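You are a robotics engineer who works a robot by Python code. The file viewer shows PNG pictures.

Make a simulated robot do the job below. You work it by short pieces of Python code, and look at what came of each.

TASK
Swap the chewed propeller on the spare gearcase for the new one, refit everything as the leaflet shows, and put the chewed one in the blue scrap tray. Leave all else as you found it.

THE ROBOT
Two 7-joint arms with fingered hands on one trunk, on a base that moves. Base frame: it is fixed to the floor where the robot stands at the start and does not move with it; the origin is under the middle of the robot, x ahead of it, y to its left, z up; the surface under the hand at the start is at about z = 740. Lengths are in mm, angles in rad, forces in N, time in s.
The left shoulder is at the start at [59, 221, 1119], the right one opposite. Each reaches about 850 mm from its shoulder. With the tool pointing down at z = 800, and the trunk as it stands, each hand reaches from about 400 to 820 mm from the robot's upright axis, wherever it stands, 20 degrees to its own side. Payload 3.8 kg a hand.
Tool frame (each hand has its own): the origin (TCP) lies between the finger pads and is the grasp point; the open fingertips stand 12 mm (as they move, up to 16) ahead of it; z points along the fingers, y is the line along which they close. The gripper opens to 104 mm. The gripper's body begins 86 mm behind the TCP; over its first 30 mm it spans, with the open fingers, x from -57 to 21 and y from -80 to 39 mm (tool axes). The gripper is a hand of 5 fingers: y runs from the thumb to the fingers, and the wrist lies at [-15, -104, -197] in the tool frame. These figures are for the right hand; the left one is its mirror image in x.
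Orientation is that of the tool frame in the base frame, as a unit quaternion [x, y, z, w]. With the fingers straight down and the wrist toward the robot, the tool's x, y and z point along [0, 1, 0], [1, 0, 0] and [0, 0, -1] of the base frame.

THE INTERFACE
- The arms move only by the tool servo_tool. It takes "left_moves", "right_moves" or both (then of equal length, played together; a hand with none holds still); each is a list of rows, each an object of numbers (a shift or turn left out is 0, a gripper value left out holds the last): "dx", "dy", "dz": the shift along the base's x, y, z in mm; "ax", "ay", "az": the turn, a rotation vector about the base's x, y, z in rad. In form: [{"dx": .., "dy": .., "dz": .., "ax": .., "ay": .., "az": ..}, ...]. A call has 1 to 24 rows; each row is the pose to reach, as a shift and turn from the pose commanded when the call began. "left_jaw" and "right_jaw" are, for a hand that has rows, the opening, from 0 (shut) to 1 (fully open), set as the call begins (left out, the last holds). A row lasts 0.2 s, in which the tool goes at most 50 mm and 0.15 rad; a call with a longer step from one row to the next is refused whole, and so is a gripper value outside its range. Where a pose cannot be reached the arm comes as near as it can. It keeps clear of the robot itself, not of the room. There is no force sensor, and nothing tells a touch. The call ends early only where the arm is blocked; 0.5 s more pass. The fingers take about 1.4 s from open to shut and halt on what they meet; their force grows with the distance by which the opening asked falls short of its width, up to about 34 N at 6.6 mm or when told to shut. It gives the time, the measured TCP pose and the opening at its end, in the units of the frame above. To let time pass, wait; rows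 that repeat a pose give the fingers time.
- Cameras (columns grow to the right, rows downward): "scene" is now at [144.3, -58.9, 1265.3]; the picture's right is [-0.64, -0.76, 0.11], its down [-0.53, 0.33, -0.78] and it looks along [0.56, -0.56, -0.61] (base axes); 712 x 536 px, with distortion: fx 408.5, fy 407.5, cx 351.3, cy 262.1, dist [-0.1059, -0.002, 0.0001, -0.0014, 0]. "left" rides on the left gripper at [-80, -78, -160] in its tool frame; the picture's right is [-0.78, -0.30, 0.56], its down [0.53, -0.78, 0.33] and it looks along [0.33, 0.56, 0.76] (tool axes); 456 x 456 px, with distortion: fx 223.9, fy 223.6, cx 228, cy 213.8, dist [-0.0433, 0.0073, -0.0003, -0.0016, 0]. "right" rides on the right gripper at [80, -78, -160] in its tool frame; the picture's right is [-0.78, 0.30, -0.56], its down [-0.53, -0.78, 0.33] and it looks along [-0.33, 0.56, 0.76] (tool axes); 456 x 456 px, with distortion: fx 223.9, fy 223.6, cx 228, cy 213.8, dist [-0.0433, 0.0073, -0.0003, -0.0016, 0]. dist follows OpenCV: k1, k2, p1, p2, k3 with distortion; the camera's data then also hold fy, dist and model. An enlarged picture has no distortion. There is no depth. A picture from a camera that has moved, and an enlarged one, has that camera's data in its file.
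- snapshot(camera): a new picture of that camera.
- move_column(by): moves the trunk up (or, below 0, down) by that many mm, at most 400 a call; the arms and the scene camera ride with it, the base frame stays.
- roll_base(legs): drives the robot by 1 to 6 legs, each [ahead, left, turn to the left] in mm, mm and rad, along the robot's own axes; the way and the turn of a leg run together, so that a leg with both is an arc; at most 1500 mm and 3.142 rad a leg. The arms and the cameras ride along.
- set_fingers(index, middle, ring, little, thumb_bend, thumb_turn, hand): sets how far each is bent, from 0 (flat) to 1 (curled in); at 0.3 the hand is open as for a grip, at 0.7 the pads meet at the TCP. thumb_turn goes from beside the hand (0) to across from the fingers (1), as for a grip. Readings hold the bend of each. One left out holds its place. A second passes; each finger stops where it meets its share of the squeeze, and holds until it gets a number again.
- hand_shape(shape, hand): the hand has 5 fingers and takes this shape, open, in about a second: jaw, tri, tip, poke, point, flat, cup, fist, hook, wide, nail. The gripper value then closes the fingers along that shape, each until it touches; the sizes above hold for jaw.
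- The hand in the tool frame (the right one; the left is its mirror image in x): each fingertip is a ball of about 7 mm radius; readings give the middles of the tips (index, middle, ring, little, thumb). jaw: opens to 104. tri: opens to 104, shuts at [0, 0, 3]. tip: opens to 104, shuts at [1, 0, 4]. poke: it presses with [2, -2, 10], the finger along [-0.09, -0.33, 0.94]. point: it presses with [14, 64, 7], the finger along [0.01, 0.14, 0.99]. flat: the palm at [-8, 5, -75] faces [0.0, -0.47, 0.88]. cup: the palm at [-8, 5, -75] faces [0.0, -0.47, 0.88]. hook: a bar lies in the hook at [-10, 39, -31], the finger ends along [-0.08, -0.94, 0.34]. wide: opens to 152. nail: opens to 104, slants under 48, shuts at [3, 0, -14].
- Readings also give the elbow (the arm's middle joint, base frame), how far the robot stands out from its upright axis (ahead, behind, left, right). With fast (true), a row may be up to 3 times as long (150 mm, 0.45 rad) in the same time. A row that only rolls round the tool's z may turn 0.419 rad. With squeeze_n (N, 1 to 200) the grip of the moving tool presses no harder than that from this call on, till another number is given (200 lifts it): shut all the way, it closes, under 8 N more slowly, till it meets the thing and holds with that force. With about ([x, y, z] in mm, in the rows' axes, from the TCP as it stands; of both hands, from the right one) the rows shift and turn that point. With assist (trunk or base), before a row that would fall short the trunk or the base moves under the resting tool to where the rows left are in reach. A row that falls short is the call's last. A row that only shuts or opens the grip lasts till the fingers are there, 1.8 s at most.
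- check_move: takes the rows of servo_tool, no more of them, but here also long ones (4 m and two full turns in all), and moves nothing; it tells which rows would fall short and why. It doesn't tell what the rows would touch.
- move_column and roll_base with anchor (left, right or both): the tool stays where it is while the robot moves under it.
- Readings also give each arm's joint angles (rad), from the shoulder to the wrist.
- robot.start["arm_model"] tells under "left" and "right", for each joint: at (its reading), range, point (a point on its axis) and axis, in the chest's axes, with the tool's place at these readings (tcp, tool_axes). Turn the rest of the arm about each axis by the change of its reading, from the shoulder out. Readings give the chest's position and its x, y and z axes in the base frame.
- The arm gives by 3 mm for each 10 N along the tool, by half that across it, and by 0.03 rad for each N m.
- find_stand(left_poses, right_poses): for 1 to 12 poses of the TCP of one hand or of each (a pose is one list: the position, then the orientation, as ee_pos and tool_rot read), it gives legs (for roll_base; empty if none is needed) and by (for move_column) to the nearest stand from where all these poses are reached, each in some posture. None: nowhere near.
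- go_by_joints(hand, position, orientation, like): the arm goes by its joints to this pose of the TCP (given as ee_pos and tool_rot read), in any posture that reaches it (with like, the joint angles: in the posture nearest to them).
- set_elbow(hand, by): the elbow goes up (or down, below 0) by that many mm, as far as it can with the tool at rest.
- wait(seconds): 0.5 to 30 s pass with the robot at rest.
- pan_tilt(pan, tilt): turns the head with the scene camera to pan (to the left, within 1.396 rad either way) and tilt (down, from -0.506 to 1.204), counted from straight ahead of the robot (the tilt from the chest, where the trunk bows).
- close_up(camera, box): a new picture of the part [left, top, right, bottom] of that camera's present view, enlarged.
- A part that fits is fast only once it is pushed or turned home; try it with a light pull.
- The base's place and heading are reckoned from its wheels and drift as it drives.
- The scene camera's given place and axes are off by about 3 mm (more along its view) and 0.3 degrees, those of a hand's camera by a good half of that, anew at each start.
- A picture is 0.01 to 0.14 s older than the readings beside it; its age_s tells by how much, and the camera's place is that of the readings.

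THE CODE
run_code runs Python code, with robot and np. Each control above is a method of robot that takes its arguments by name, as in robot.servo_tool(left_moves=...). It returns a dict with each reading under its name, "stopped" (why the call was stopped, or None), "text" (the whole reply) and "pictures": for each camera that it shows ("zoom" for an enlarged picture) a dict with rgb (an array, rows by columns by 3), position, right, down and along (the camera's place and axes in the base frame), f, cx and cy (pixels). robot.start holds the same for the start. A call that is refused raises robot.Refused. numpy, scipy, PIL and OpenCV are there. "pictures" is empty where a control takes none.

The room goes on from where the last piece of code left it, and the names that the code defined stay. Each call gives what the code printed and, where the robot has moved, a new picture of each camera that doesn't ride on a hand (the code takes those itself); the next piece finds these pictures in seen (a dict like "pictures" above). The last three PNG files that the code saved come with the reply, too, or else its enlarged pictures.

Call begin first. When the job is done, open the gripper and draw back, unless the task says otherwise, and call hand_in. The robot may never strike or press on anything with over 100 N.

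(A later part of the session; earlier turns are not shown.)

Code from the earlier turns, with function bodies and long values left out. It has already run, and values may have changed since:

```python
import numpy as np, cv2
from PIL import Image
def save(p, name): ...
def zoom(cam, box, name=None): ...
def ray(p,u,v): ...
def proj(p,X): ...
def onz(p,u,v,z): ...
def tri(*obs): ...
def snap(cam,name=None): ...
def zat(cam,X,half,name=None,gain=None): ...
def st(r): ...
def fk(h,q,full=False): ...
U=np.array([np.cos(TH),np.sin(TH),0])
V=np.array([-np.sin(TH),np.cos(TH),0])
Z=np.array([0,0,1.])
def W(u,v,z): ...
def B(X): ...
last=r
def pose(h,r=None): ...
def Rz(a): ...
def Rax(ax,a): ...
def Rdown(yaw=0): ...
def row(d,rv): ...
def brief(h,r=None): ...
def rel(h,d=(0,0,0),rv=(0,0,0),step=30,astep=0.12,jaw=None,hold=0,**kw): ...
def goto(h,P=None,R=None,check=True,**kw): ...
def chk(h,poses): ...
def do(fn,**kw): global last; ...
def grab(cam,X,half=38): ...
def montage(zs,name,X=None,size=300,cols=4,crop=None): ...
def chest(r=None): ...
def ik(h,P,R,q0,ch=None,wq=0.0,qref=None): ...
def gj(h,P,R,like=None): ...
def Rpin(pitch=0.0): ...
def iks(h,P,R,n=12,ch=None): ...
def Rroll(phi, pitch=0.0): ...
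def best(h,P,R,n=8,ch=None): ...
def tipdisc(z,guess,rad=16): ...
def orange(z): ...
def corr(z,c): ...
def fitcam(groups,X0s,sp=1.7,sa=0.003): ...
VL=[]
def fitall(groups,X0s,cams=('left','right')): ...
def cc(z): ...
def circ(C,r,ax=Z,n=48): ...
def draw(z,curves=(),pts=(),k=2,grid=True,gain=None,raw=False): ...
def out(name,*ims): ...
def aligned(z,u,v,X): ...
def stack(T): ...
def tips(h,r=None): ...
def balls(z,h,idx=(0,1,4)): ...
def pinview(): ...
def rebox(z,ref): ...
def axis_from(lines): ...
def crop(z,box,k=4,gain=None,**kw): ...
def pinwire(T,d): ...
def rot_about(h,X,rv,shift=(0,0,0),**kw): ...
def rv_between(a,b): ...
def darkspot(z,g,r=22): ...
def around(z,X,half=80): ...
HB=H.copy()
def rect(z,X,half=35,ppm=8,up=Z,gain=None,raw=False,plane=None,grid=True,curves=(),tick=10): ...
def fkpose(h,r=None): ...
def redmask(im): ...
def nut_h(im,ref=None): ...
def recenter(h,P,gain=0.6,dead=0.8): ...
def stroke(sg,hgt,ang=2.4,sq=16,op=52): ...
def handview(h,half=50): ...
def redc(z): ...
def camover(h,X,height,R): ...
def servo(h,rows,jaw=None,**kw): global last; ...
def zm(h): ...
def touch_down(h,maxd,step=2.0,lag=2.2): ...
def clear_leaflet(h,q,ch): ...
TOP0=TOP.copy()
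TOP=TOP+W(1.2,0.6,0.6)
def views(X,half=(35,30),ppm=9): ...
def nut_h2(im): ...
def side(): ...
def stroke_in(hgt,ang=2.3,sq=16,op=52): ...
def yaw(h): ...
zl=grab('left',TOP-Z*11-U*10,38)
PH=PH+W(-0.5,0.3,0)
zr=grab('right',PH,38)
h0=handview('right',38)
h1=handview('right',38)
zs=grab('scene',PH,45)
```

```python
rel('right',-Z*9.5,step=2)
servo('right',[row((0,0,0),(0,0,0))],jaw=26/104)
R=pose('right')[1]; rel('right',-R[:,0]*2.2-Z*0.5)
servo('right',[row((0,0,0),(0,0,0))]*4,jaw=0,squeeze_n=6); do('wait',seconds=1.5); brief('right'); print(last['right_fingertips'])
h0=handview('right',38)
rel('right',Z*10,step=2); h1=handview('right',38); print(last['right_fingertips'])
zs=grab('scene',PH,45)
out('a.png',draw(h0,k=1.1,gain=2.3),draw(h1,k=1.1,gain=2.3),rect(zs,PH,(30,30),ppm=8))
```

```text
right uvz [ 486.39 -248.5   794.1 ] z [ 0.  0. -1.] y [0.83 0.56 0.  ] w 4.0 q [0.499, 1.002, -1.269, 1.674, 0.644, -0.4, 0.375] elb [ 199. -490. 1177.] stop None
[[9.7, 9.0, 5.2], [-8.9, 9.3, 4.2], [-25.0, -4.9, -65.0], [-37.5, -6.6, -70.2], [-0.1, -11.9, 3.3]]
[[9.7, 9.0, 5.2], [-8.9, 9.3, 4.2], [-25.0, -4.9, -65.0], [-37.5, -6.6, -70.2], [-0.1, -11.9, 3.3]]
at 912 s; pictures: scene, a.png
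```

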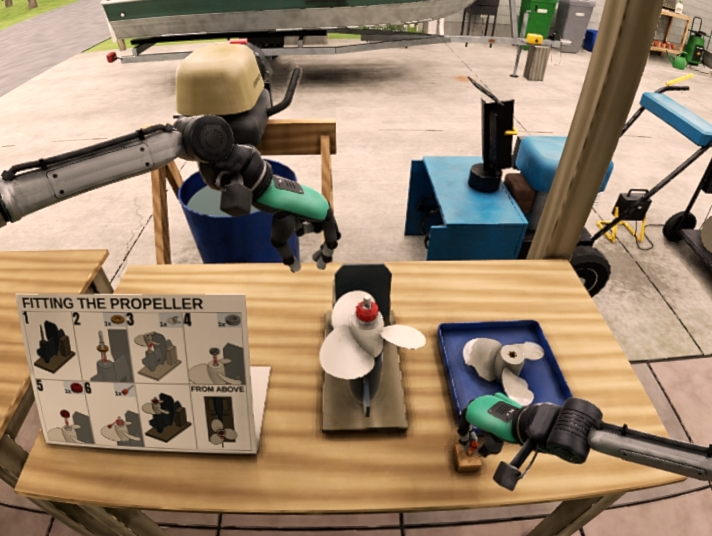

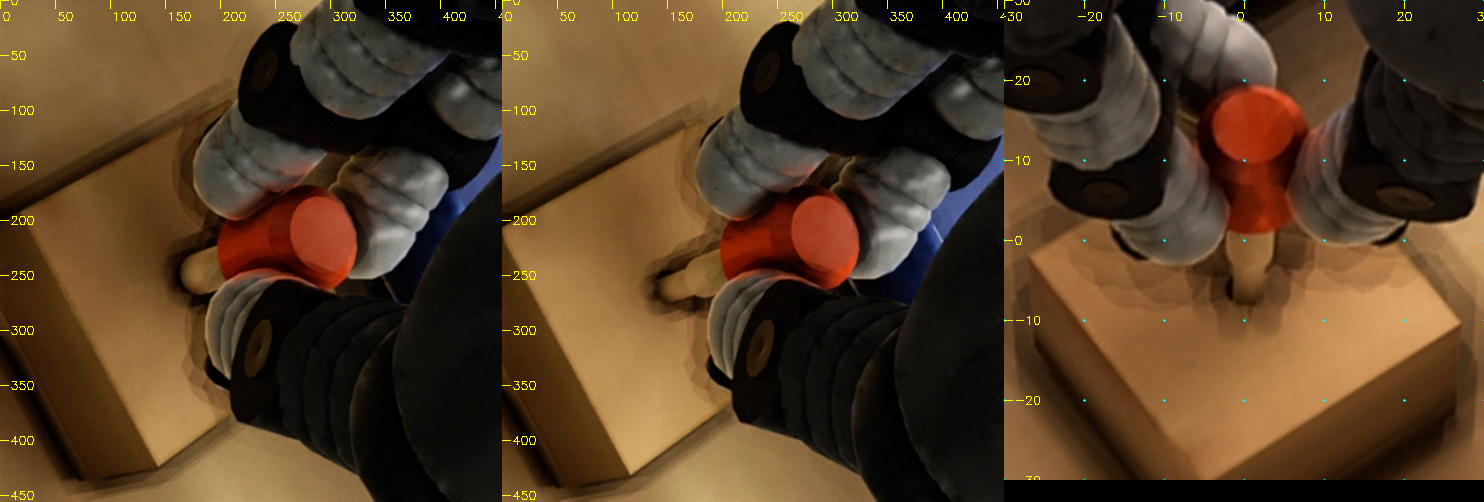

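```python
HOLE=TOP+W(0,0.8,-11.3); print(B(HOLE))
RPR=Rroll(0.6,0.0)
rel('right',Z*25,step=5)
chk('right',[(W(485,-240,950),Rdown(0.3)),(W(490,-150,1040),Rroll(0.3,0.6)),(HOLE-U*95,RPR),(HOLE-U*32,RPR)])
goto('right',W(485,-240,950),Rdown(0.3),step=40)
r=goto('right',W(490,-150,1040),Rroll(0.3,0.6),astep=0.14); brief('right')
if not r['stopped']:
    r=goto('right',HOLE-U*100,RPR,astep=0.14); brief('right')
if not r['stopped']:
    r=goto('right',HOLE-U*76,RPR,step=8); brief('right')
print(last['right_fingertips'])
XP=HOLE-U*28
zr=grab('right',XP,38); zl=grab('left',XP,38); zs=grab('scene',XP,45)
out('a.png',draw(zr,k=1.5,gain=1.5),draw(zl,k=1.5)); out('b.png',draw(zs,k=1.2))
```

```text
[ 604.85  -64.87 1031.91]
every row is in reach
right fingertips at the last pose, as now bent (base frame): [[513.0, -272.0, 1044.0], [506.0, -286.0, 1035.0], [440.0, -266.0, 1014.0], [431.0, -273.0, 1008.0], [513.0, -268.0, 1023.0]]
right uvz [ 491.02 -149.22 1039.2 ] z [ 0.83 -0.   -0.56] y [ 0.54 -0.3   0.79] w 4.4 q [0.103, 0.712, -1.122, 2.175, -1.222, -1.384, 1.841] elb [ 142. -431. 1100.] stop None
right uvz [ 502.38  -64.04 1031.6 ] z [ 1. -0. -0.] y [ 0.   -0.56  0.83] w 4.4 q [0.215, 0.213, -1.237, 1.424, -1.798, -1.696, 2.519] elb [ 175. -296. 1053.] stop None
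right uvz [ 529.48  -65.22 1031.7 ] z [1. 0. 0.] y [-0.   -0.57  0.82] w 4.4 q [0.26, 0.195, -1.215, 1.365, -1.773, -1.66, 2.557] elb [ 187. -290. 1055.] stop None
[[8.4, 6.9, 4.1], [-9.4, 8.7, 2.5], [-25.0, -4.9, -65.0], [-37.1, -5.4, -71.5], [-0.3, -11.0, 3.6]]
at 920 s; pictures: scene, a.png, b.png
```

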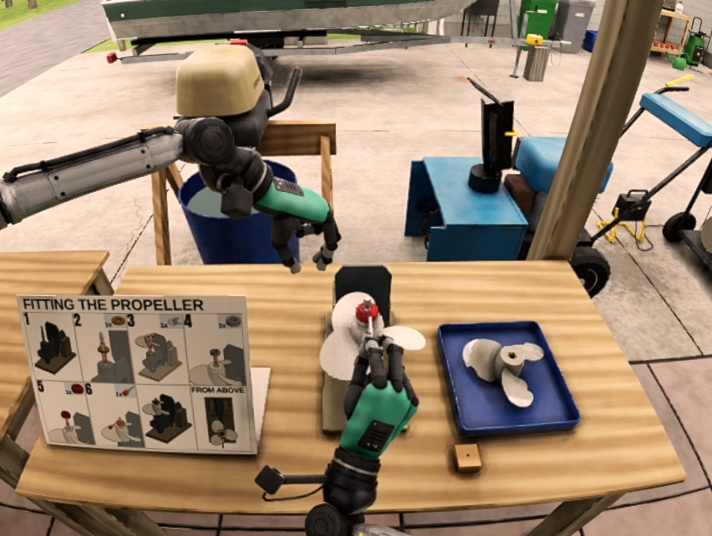

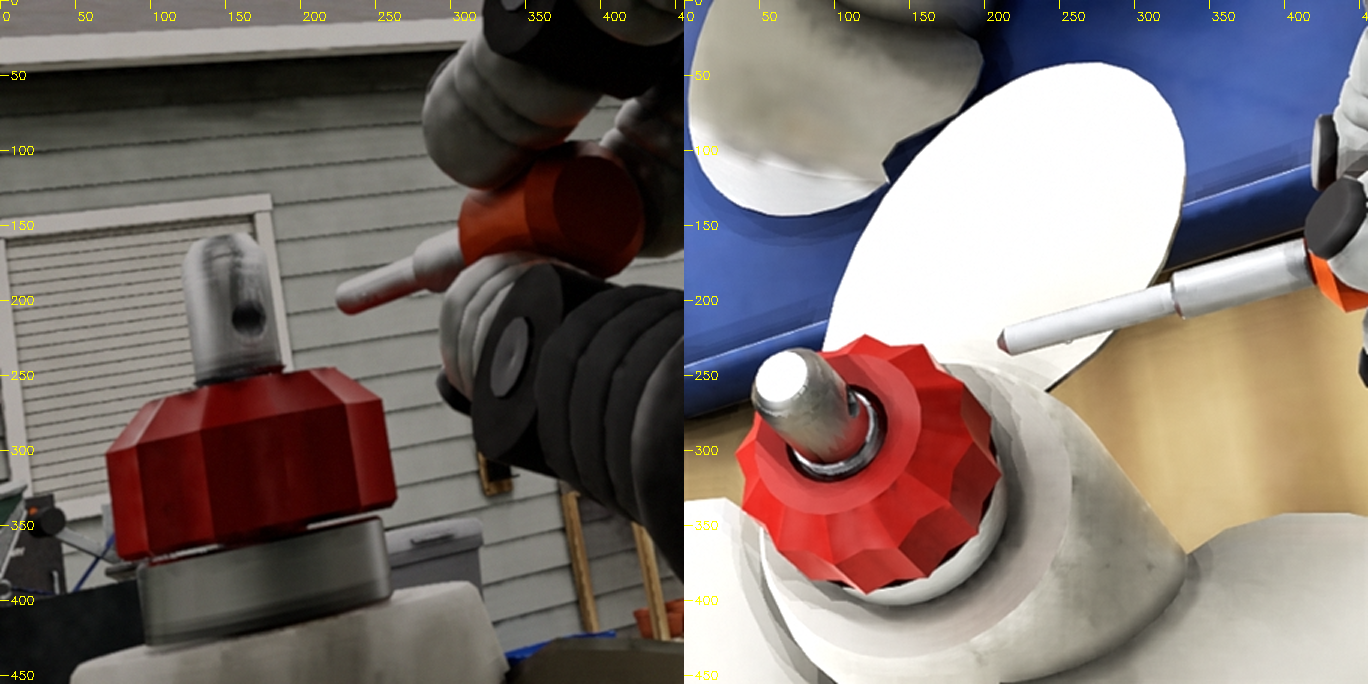

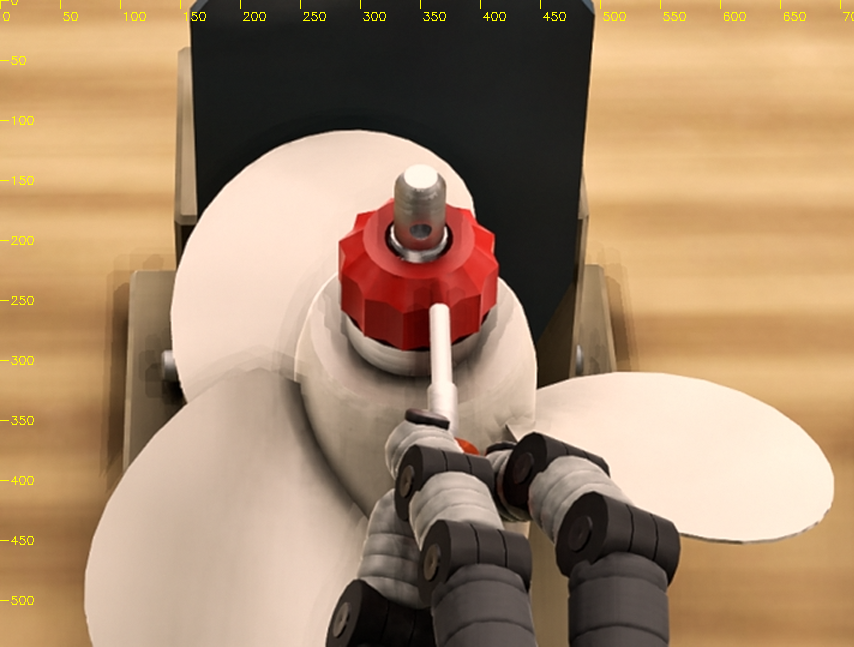

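```python
MOUTH=HOLE-U*5.3
def pinpose(ar,al,as_,tip,step):
    T,e=tri((ar,*tip[0]),(al,*tip[1]),(as_,*tip[2])); S_,e2=tri((ar,*step[0]),(al,*step[1]),(as_,*step[2]))
    d=(T-S_); print('tip-mouth',B(T-MOUTH),e,'step',B(S_-MOUTH),e2,'len',np.linalg.norm(d).round(1),'dir',B(d/np.linalg.norm(d))*100)
    return T,S_,d/np.linalg.norm(d)
ar=aligned(zr,165.5,212,MOUTH); al=aligned(zl,65,250,HOLE+Z*11.3); as_=aligned(zs,350,191.5,MOUTH)
print(proj(al,MOUTH),proj(ar,HOLE+Z*11.3),proj(as_,HOLE+Z*11.3))
T,S_,d=pinpose(ar,al,as_,[(233,199),(215,226),(366,256)],[(288,175),(328,196.5),(369,322)])
d2=axis_from([(al,(215,226),(415,174)),(ar,(233,199),(305,165.5)),(as_,(366,256),(370,348))]); d2*=np.sign(d2@U); print(B(d2)*100)
out('a.png',crop(ar,(110,130,330,260),k=3.2,curves=pinwire(T,d)+[circ(MOUTH,2.5,U)],raw=True,gain=1.5),crop(al,(40,150,440,300),k=1.8,curves=pinwire(T,d)+[circ(MOUTH,2.5,U)],raw=True))
```

```text
[112.49 266.49] [145.41 157.12] [350.38 145.37]
tip-mouth [-20.5   -3.46  -1.5 ] [0.13, 0.2, 0.12] step [-41.59  -3.14  -1.32] [0.33, 0.17, 0.19] len 21.1 dir [99.99 -1.5  -0.81]
[99.96 -1.5  -2.23]
at 920 s; pictures: a.png
```

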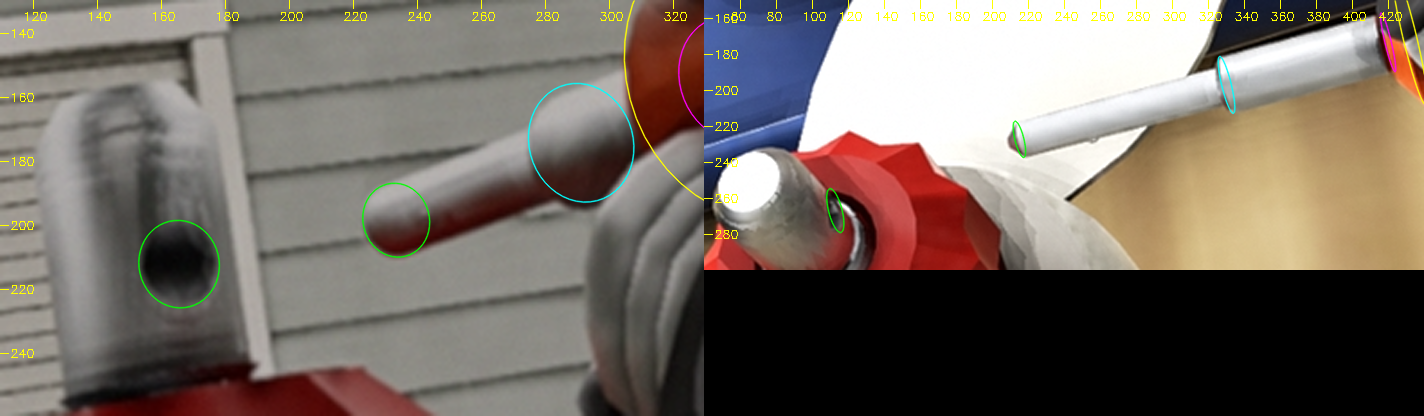

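```python
dm=(d+d2)/np.linalg.norm(d+d2)
rot_about('right',T,rv_between(dm,U),W(16.5,3.46,1.5),step=4); brief('right'); print(last['right_fingertips'])
def pinviews():
    X=HOLE-U*18
    zr=grab('right',X,38); zl=grab('left',X,38); zs=grab('scene',X,45)
    out('a.png',crop(zr,around(zr,X,75),k=4.5,gain=1.6),crop(zl,around(zl,X,130),k=2.6)); out('b.png',crop(zs,around(zs,X,80),k=4))
    return zr,zl,zs
zr,zl,zs=pinviews()
```

```text
right uvz [ 546.5  -62.8 1032.9] z [1.   0.01 0.01] y [-0.   -0.56  0.83] w 5.0 q [0.293, 0.173, -1.204, 1.314, -1.765, -1.639, 2.585] elb [ 199. -282. 1060.] stop None
[[9.6, 7.4, 4.9], [-8.9, 10.4, 3.4], [-25.0, -4.9, -65.0], [-37.1, -5.4, -71.5], [-0.3, -11.0, 3.6]]
at 922 s; pictures: scene, a.png, b.png
```

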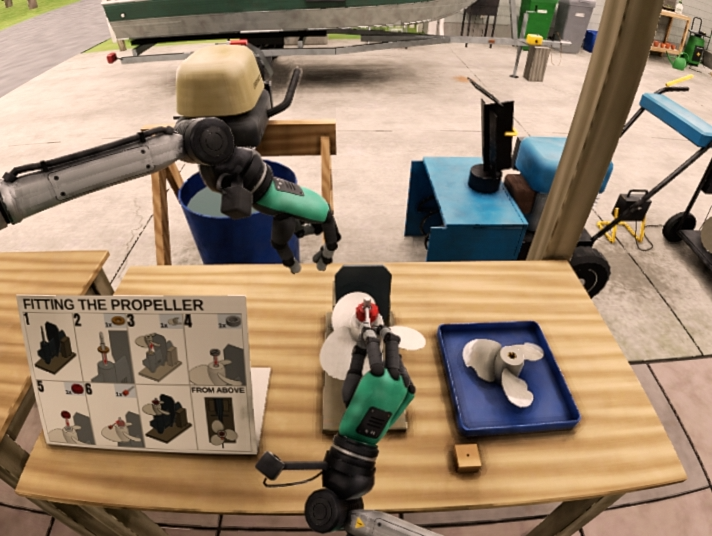

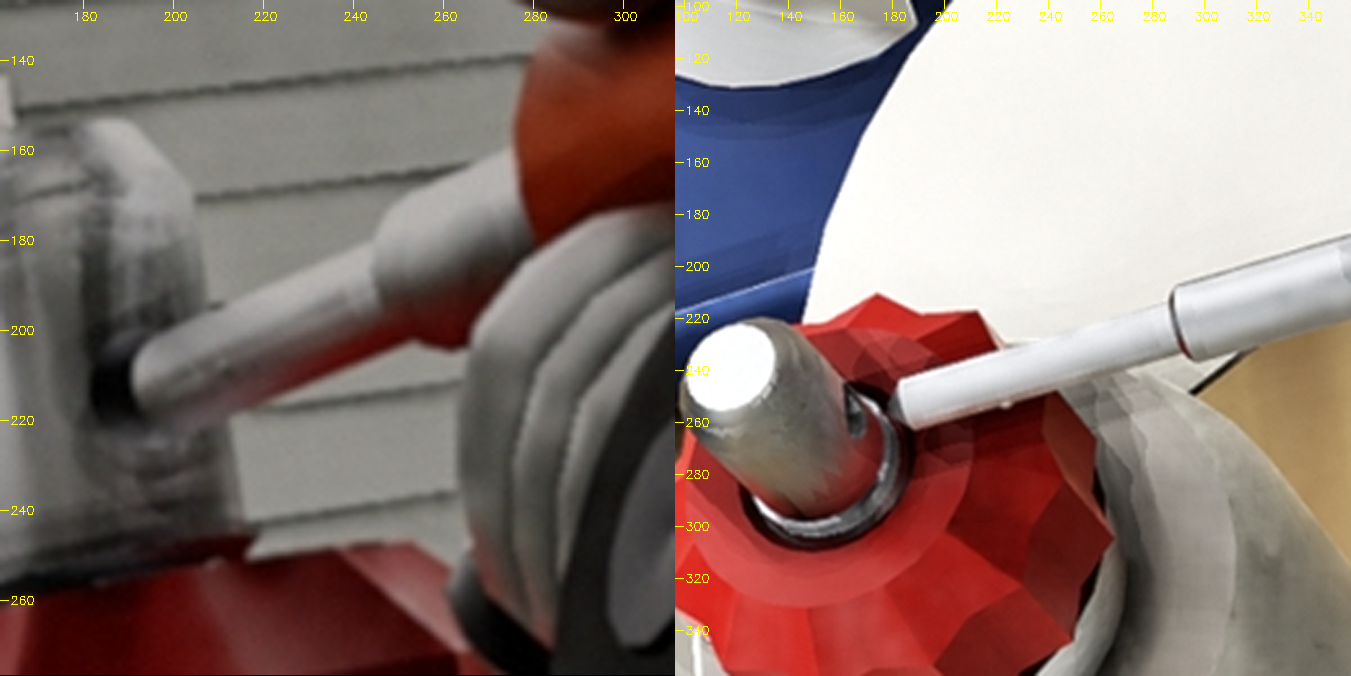

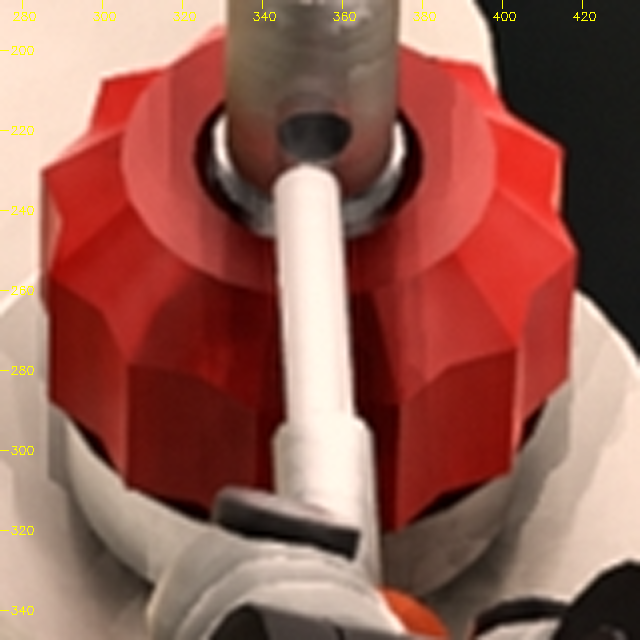

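```python
ar=aligned(zr,194,208.5,MOUTH); al=aligned(zl,118,239,HOLE+Z*11.3); as_=aligned(zs,353,222,MOUTH)
T,S_,d=pinpose(ar,al,as_,[(201.5,211),(184.5,253),(351,235)],[(260,186.5),(290,223),(355,298)])
o=B(T-MOUTH)
rot_about('right',T,rv_between(d,U)*0.7,W(-o[0]-1.8,-o[1],-o[2]),step=4); brief('right')
zr,zl,zs=pinviews()
```

```text
tip-mouth [-3.59  0.38 -0.91] [0.15, 0.31, 0.21] step [-24.57   0.06  -0.79] [0.15, 0.31, 0.2] len 21.0 dir [99.99  1.55 -0.56]
right uvz [ 548.62  -63.25 1034.6 ] z [1.   0.01 0.02] y [-0.01 -0.56  0.83] w 5.0 q [0.298, 0.164, -1.203, 1.299, -1.768, -1.644, 2.594] elb [ 197. -282. 1056.] stop None
at 922 s; pictures: scene, a.png, b.png
```

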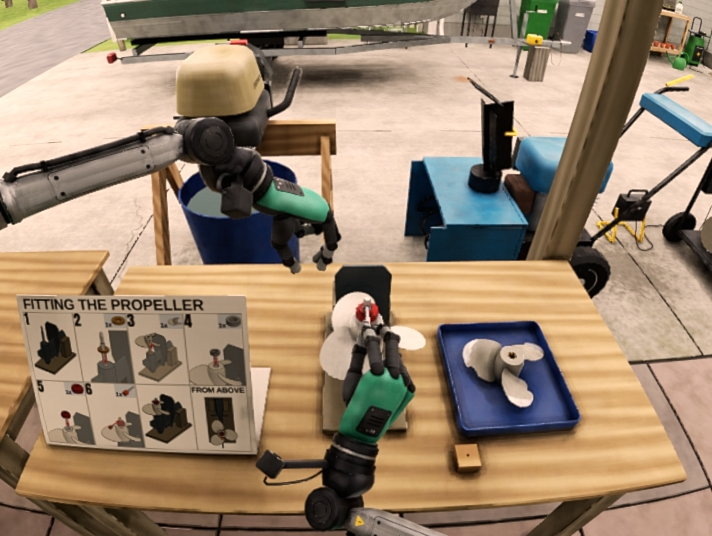

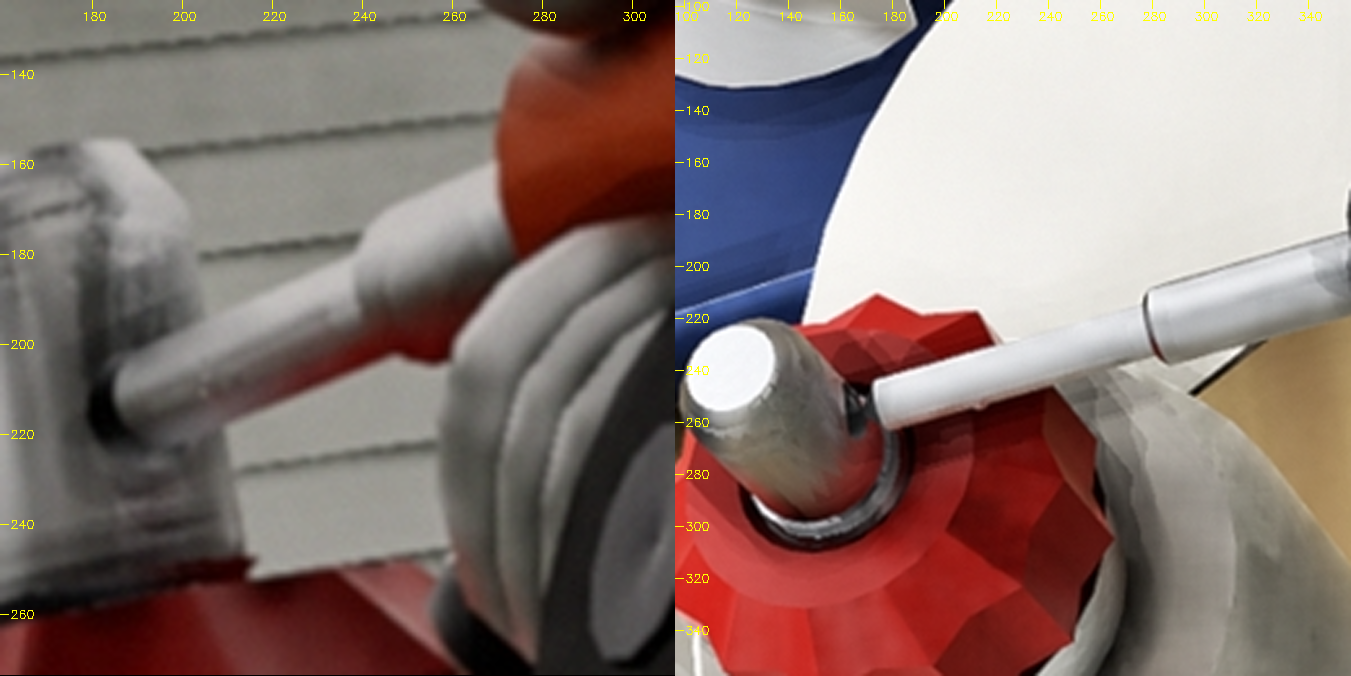

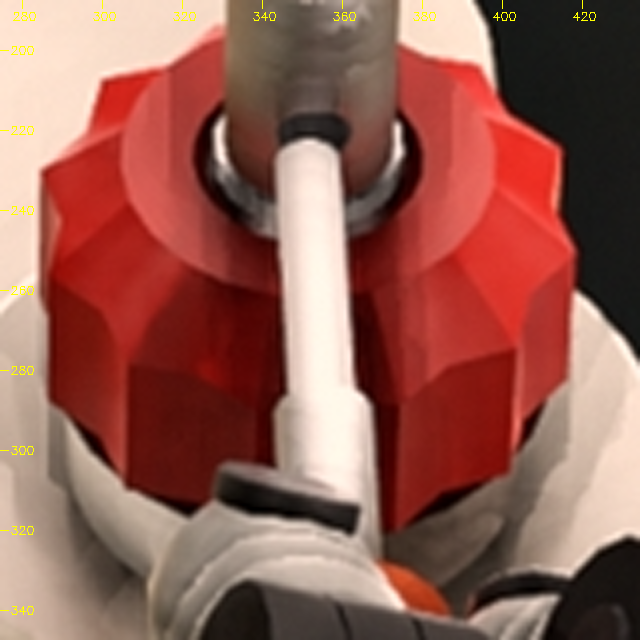

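```python
ar=aligned(zr,191.3,211.5,MOUTH); al=aligned(zl,118,239,HOLE+Z*11.3); as_=aligned(zs,353,222,MOUTH)
T,S_,d=pinpose(ar,al,as_,[(195.5,212.7),(175.5,253),(351.3,228.5)],[(254,188.3),(280,223.5),(355,291)])
o=B(T-MOUTH)
rel('right',W(0,-o[1],-o[2])); rel('right',U*9,step=1.5); brief('right'); print(last['right_fingertips'])
zr,zl,zs=pinviews()
```

```text
tip-mouth [-1.93  0.2  -0.37] [0.17, 0.35, 0.28] step [-22.78  -0.08  -0.35] [0.19, 0.39, 0.28] len 20.9 dir [99.99  1.3  -0.12]
right uvz [ 556.68  -62.92 1033.8 ] z [1.   0.01 0.02] y [-0.01 -0.56  0.83] w 5.1 q [0.314, 0.15, -1.194, 1.272, -1.761, -1.637, 2.601] elb [ 203. -278. 1058.] stop None
[[9.6, 7.4, 4.9], [-8.9, 10.4, 3.4], [-25.0, -4.9, -65.0], [-37.1, -5.4, -71.5], [-0.3, -11.0, 3.6]]
at 924 s; pictures: scene, a.png, b.png
```

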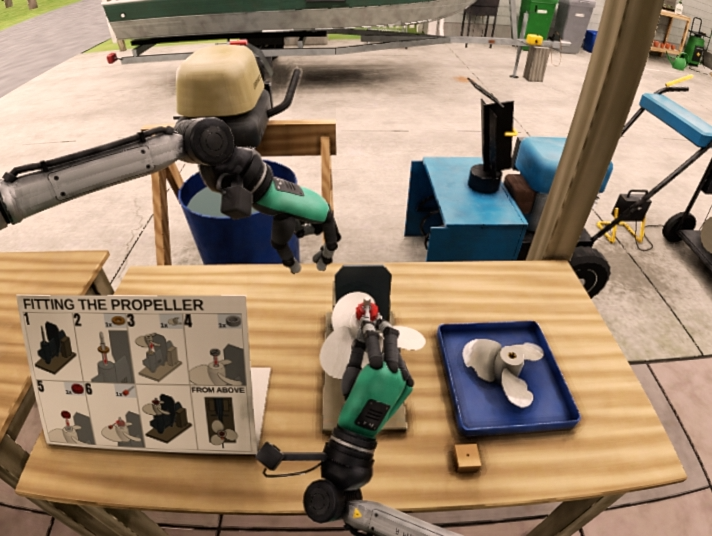

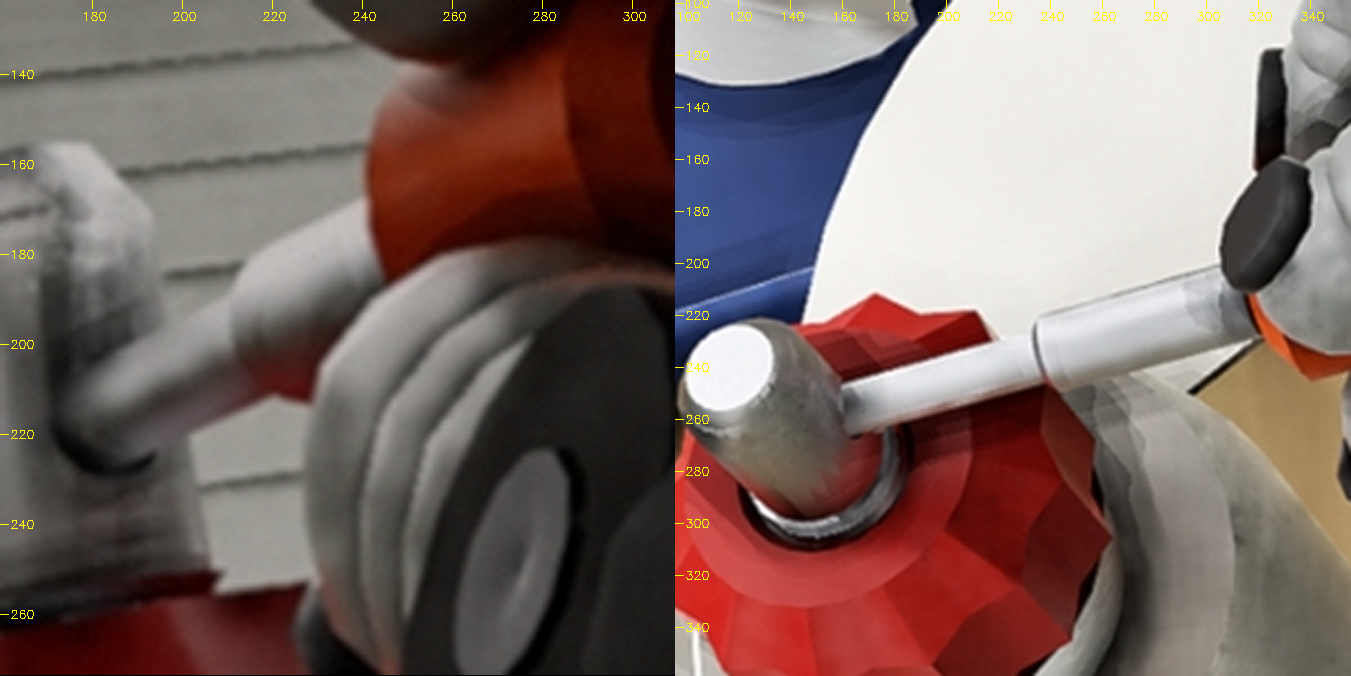

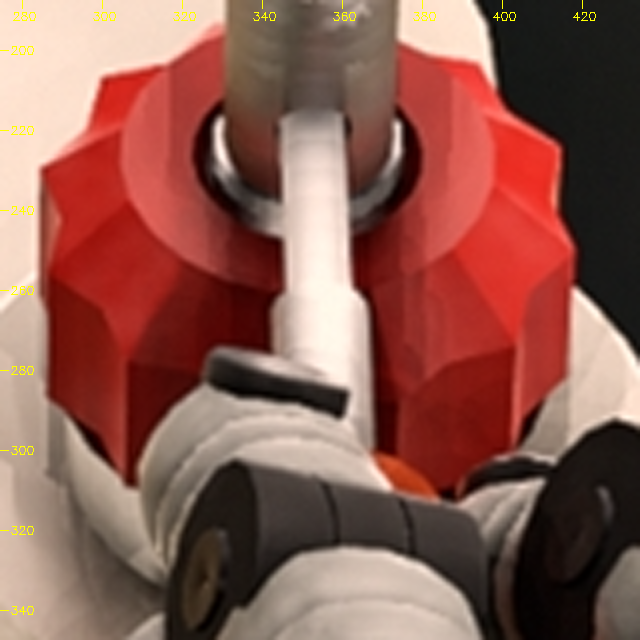

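```python
rel('right',U*7-Z*0.2,step=1.5,squeeze_n=12); brief('right'); print(last['right_fingertips'])
def topv():
    zl=grab('left',HOLE-U*8,38); a=aligned(zl,*tipdisc(zl,proj(cc(zl),HOLE+Z*11.3),22)[:2],HOLE+Z*11.3)
    return rect(a,HOLE,(42,22),ppm=12,plane=(U,V),raw=True)
t1=topv()
rel('right',U*7,step=1.2); brief('right'); print(last['right_fingertips'])
t2=topv()
Image.fromarray(np.vstack([t1,t2])).save('a.png'); out('b.png',draw(handview('right',38),k=1.3,gain=1.6))
```

```text
right uvz [ 562.57  -62.82 1034.6 ] z [1.   0.   0.02] y [-0.02 -0.56  0.83] w 3.9 q [0.326, 0.138, -1.189, 1.248, -1.756, -1.63, 2.611] elb [ 207. -274. 1062.] stop None
[[9.6, 7.4, 4.9], [-9.1, 8.7, 4.1], [-25.0, -4.9, -65.0], [-37.2, -6.2, -70.5], [0.4, -10.5, 2.6]]
right uvz [ 565.24  -61.42 1034.6 ] z [1.   0.   0.02] y [-0.02 -0.57  0.82] w 3.9 q [0.333, 0.133, -1.185, 1.234, -1.751, -1.625, 2.618] elb [ 209. -275. 1062.] stop None
[[9.6, 7.4, 4.9], [-9.9, 9.8, 3.2], [-25.0, -4.9, -65.0], [-37.2, -6.2, -70.5], [-0.9, -10.5, 3.3]]
at 927 s; pictures: scene, a.png, b.png
```

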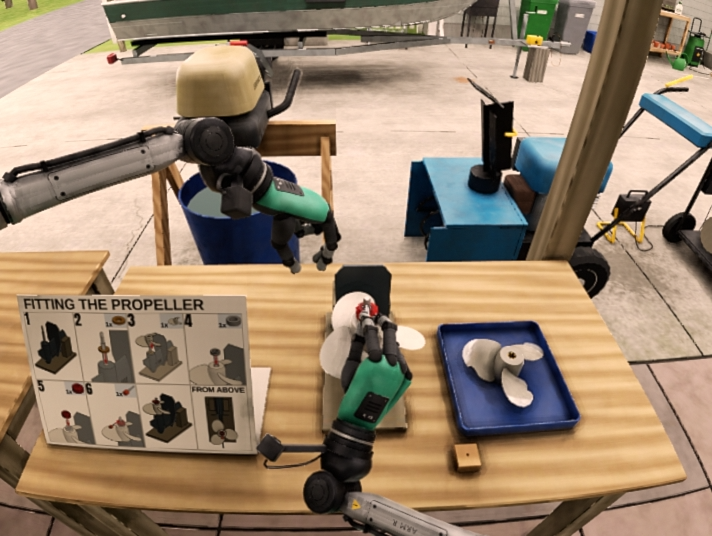

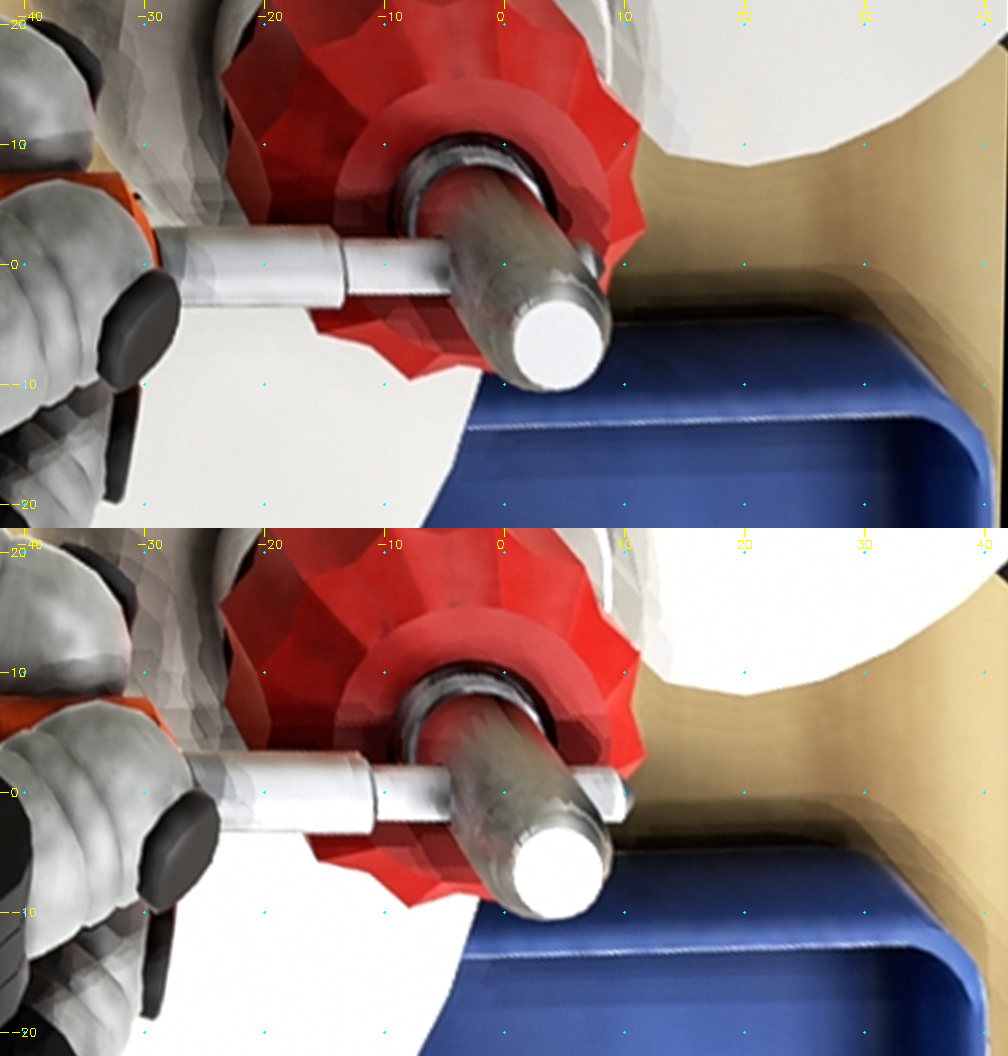

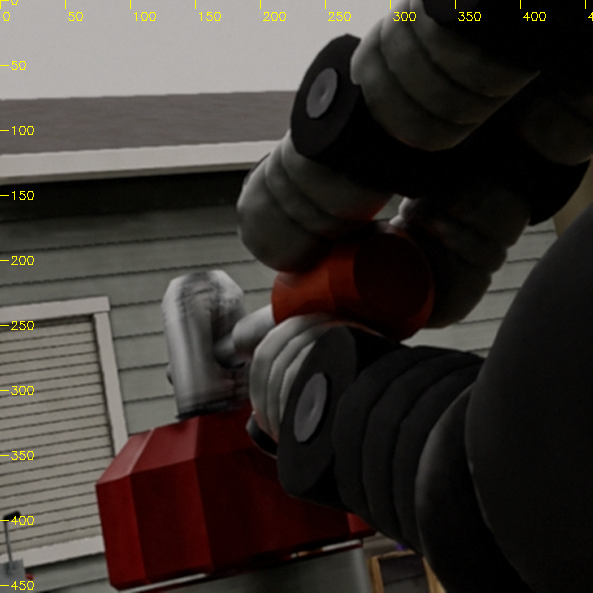

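```python
rel('right',U*2,step=1,squeeze_n=16); brief('right'); t1=topv(); print(last['right_fingertips'])
Image.fromarray(np.vstack([t2,t1])).save('a.png')
```

```text
right uvz [ 569.08  -62.68 1033.5 ] z [1.   0.01 0.02] y [-0.01 -0.56  0.83] w 3.9 q [0.34, 0.127, -1.183, 1.222, -1.749, -1.621, 2.623] elb [ 213. -272. 1061.] stop None
[[8.4, 6.9, 3.9], [-9.9, 9.8, 3.2], [-25.0, -4.9, -65.0], [-37.2, -6.2, -70.5], [-0.9, -10.5, 3.3]]
at 927 s; pictures: scene, a.png
```

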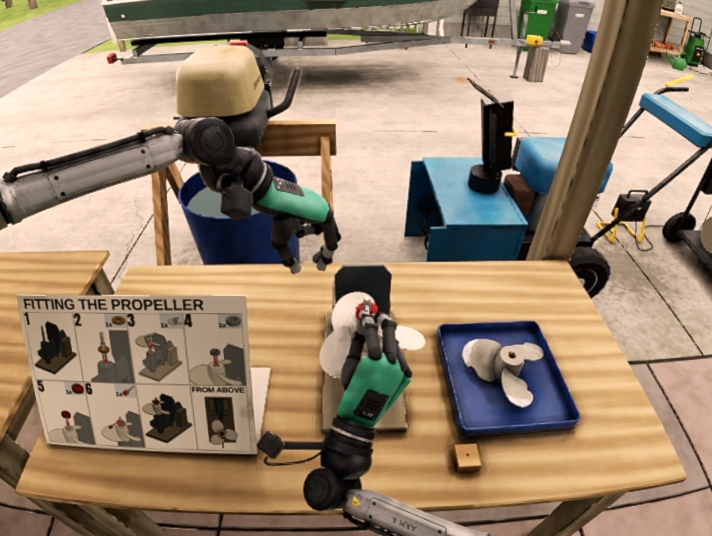

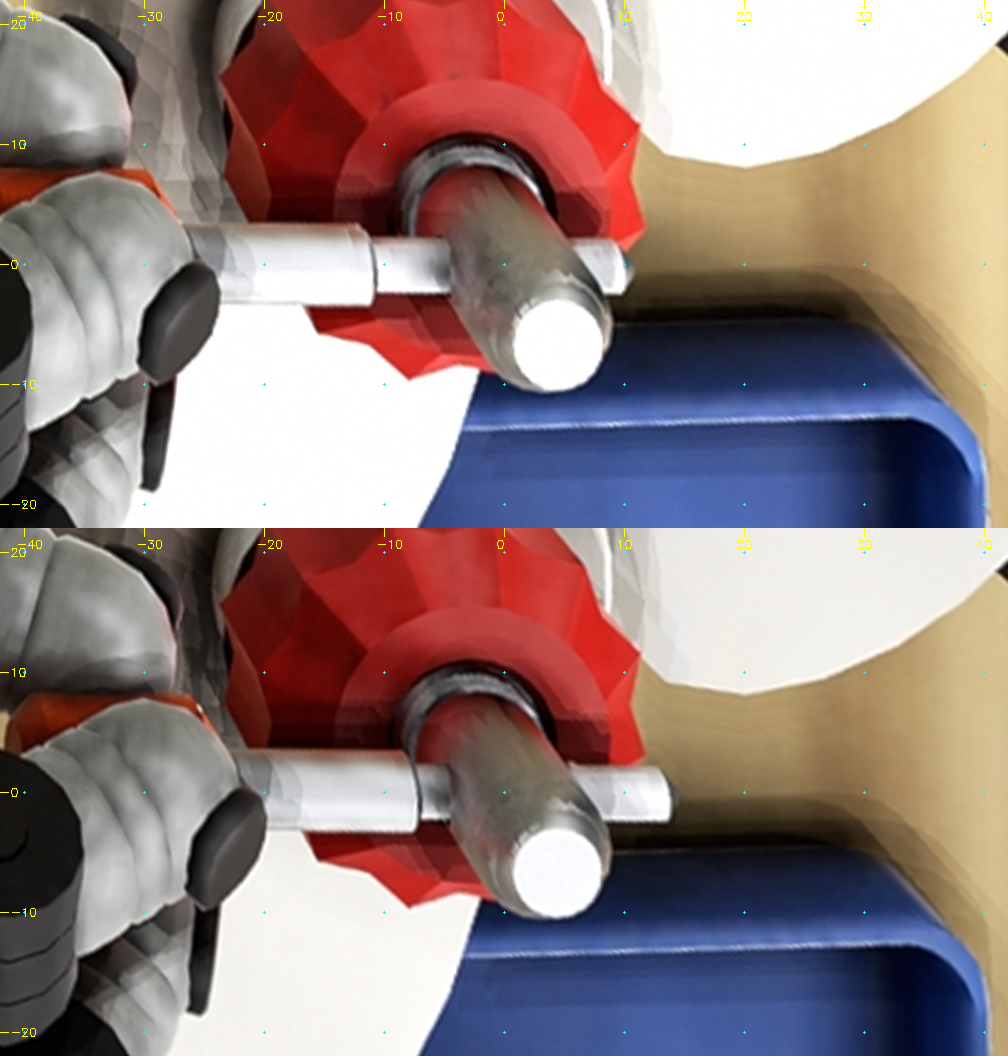

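```python
rel('right',U*2,step=1); brief('right'); t2=topv()
rel('right',U*1.5,step=1); brief('right'); t3=topv(); print(last['right_fingertips'])
Image.fromarray(np.vstack([t2,t3])).save('a.png')
```

```text
right uvz [ 572.    -62.69 1034.2 ] z [1.   0.01 0.02] y [-0.01 -0.56  0.83] w 3.9 q [0.344, 0.127, -1.182, 1.22, -1.747, -1.618, 2.625] elb [ 210. -271. 1061.] stop None
right uvz [ 572.5  -62.6 1033.9] z [1.   0.   0.02] y [-0.02 -0.56  0.83] w 3.9 q [0.346, 0.124, -1.18, 1.213, -1.745, -1.618, 2.628] elb [ 214. -271. 1060.] stop None
[[8.4, 6.9, 3.9], [-9.9, 9.8, 3.2], [-25.0, -4.9, -65.0], [-37.2, -6.2, -70.5], [-0.9, -10.5, 3.3]]
at 929 s; pictures: scene, a.png
```

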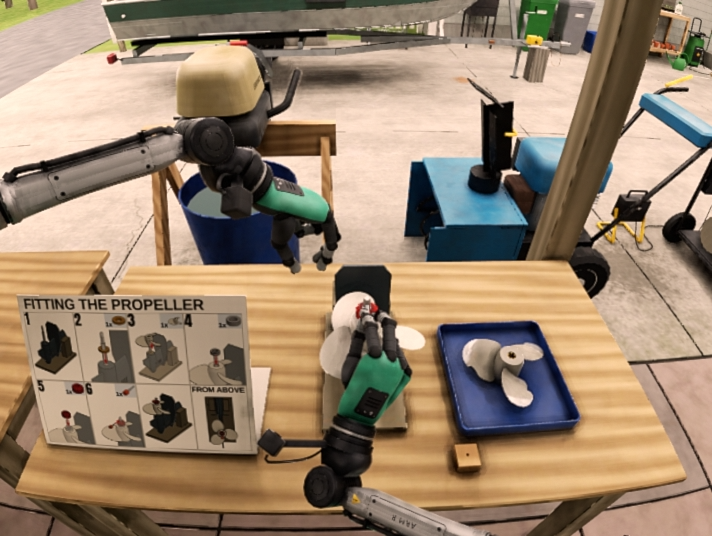

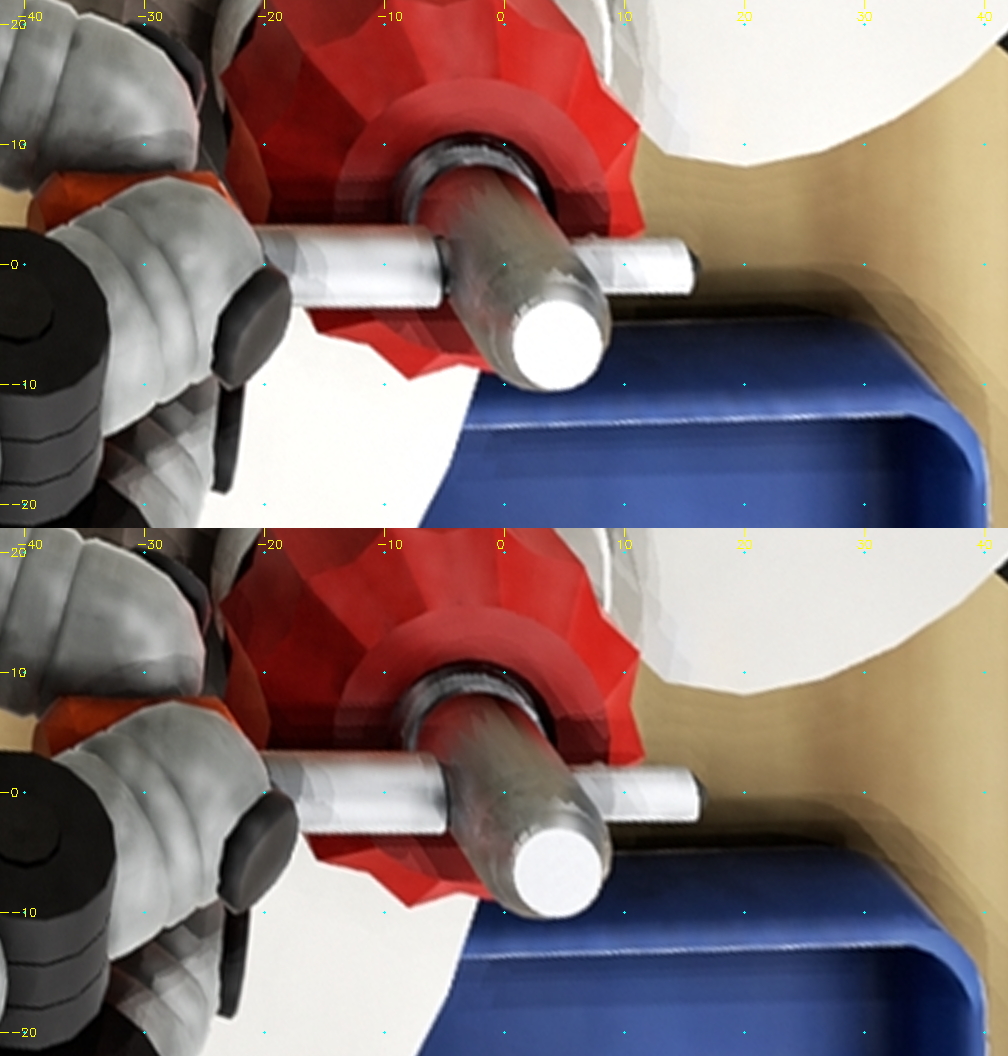

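```python
rel('right',-U*0.7)
servo('right',[row((0,0,0),(0,0,0))],jaw=32/104)
rel('right',-U*20,step=4); rel('right',-U*45,step=12); do('wait',seconds=3); brief('right')
t4=topv()
a0=aligned(VL[1],256.2,227.3,TOP0)
t0=rect(a0,TOP0-Z*11.3,(42,22),ppm=12,plane=(U,V),raw=True)
Image.fromarray(np.vstack([t0,t4])).save('a.png')
zr=grab('right',TOP-Z*60,110); out('b.png',rect(zr,TOP-Z*60,(90,90),ppm=4.5,gain=1.6))
```

```text
right uvz [ 510.42  -61.78 1034.  ] z [1.   0.01 0.02] y [-0.01 -0.56  0.83] w 33.4 q [0.248, 0.202, -1.253, 1.388, -1.791, -1.703, 2.541] elb [ 183. -293. 1058.] stop None
at 937 s; pictures: scene, a.png, b.png
```

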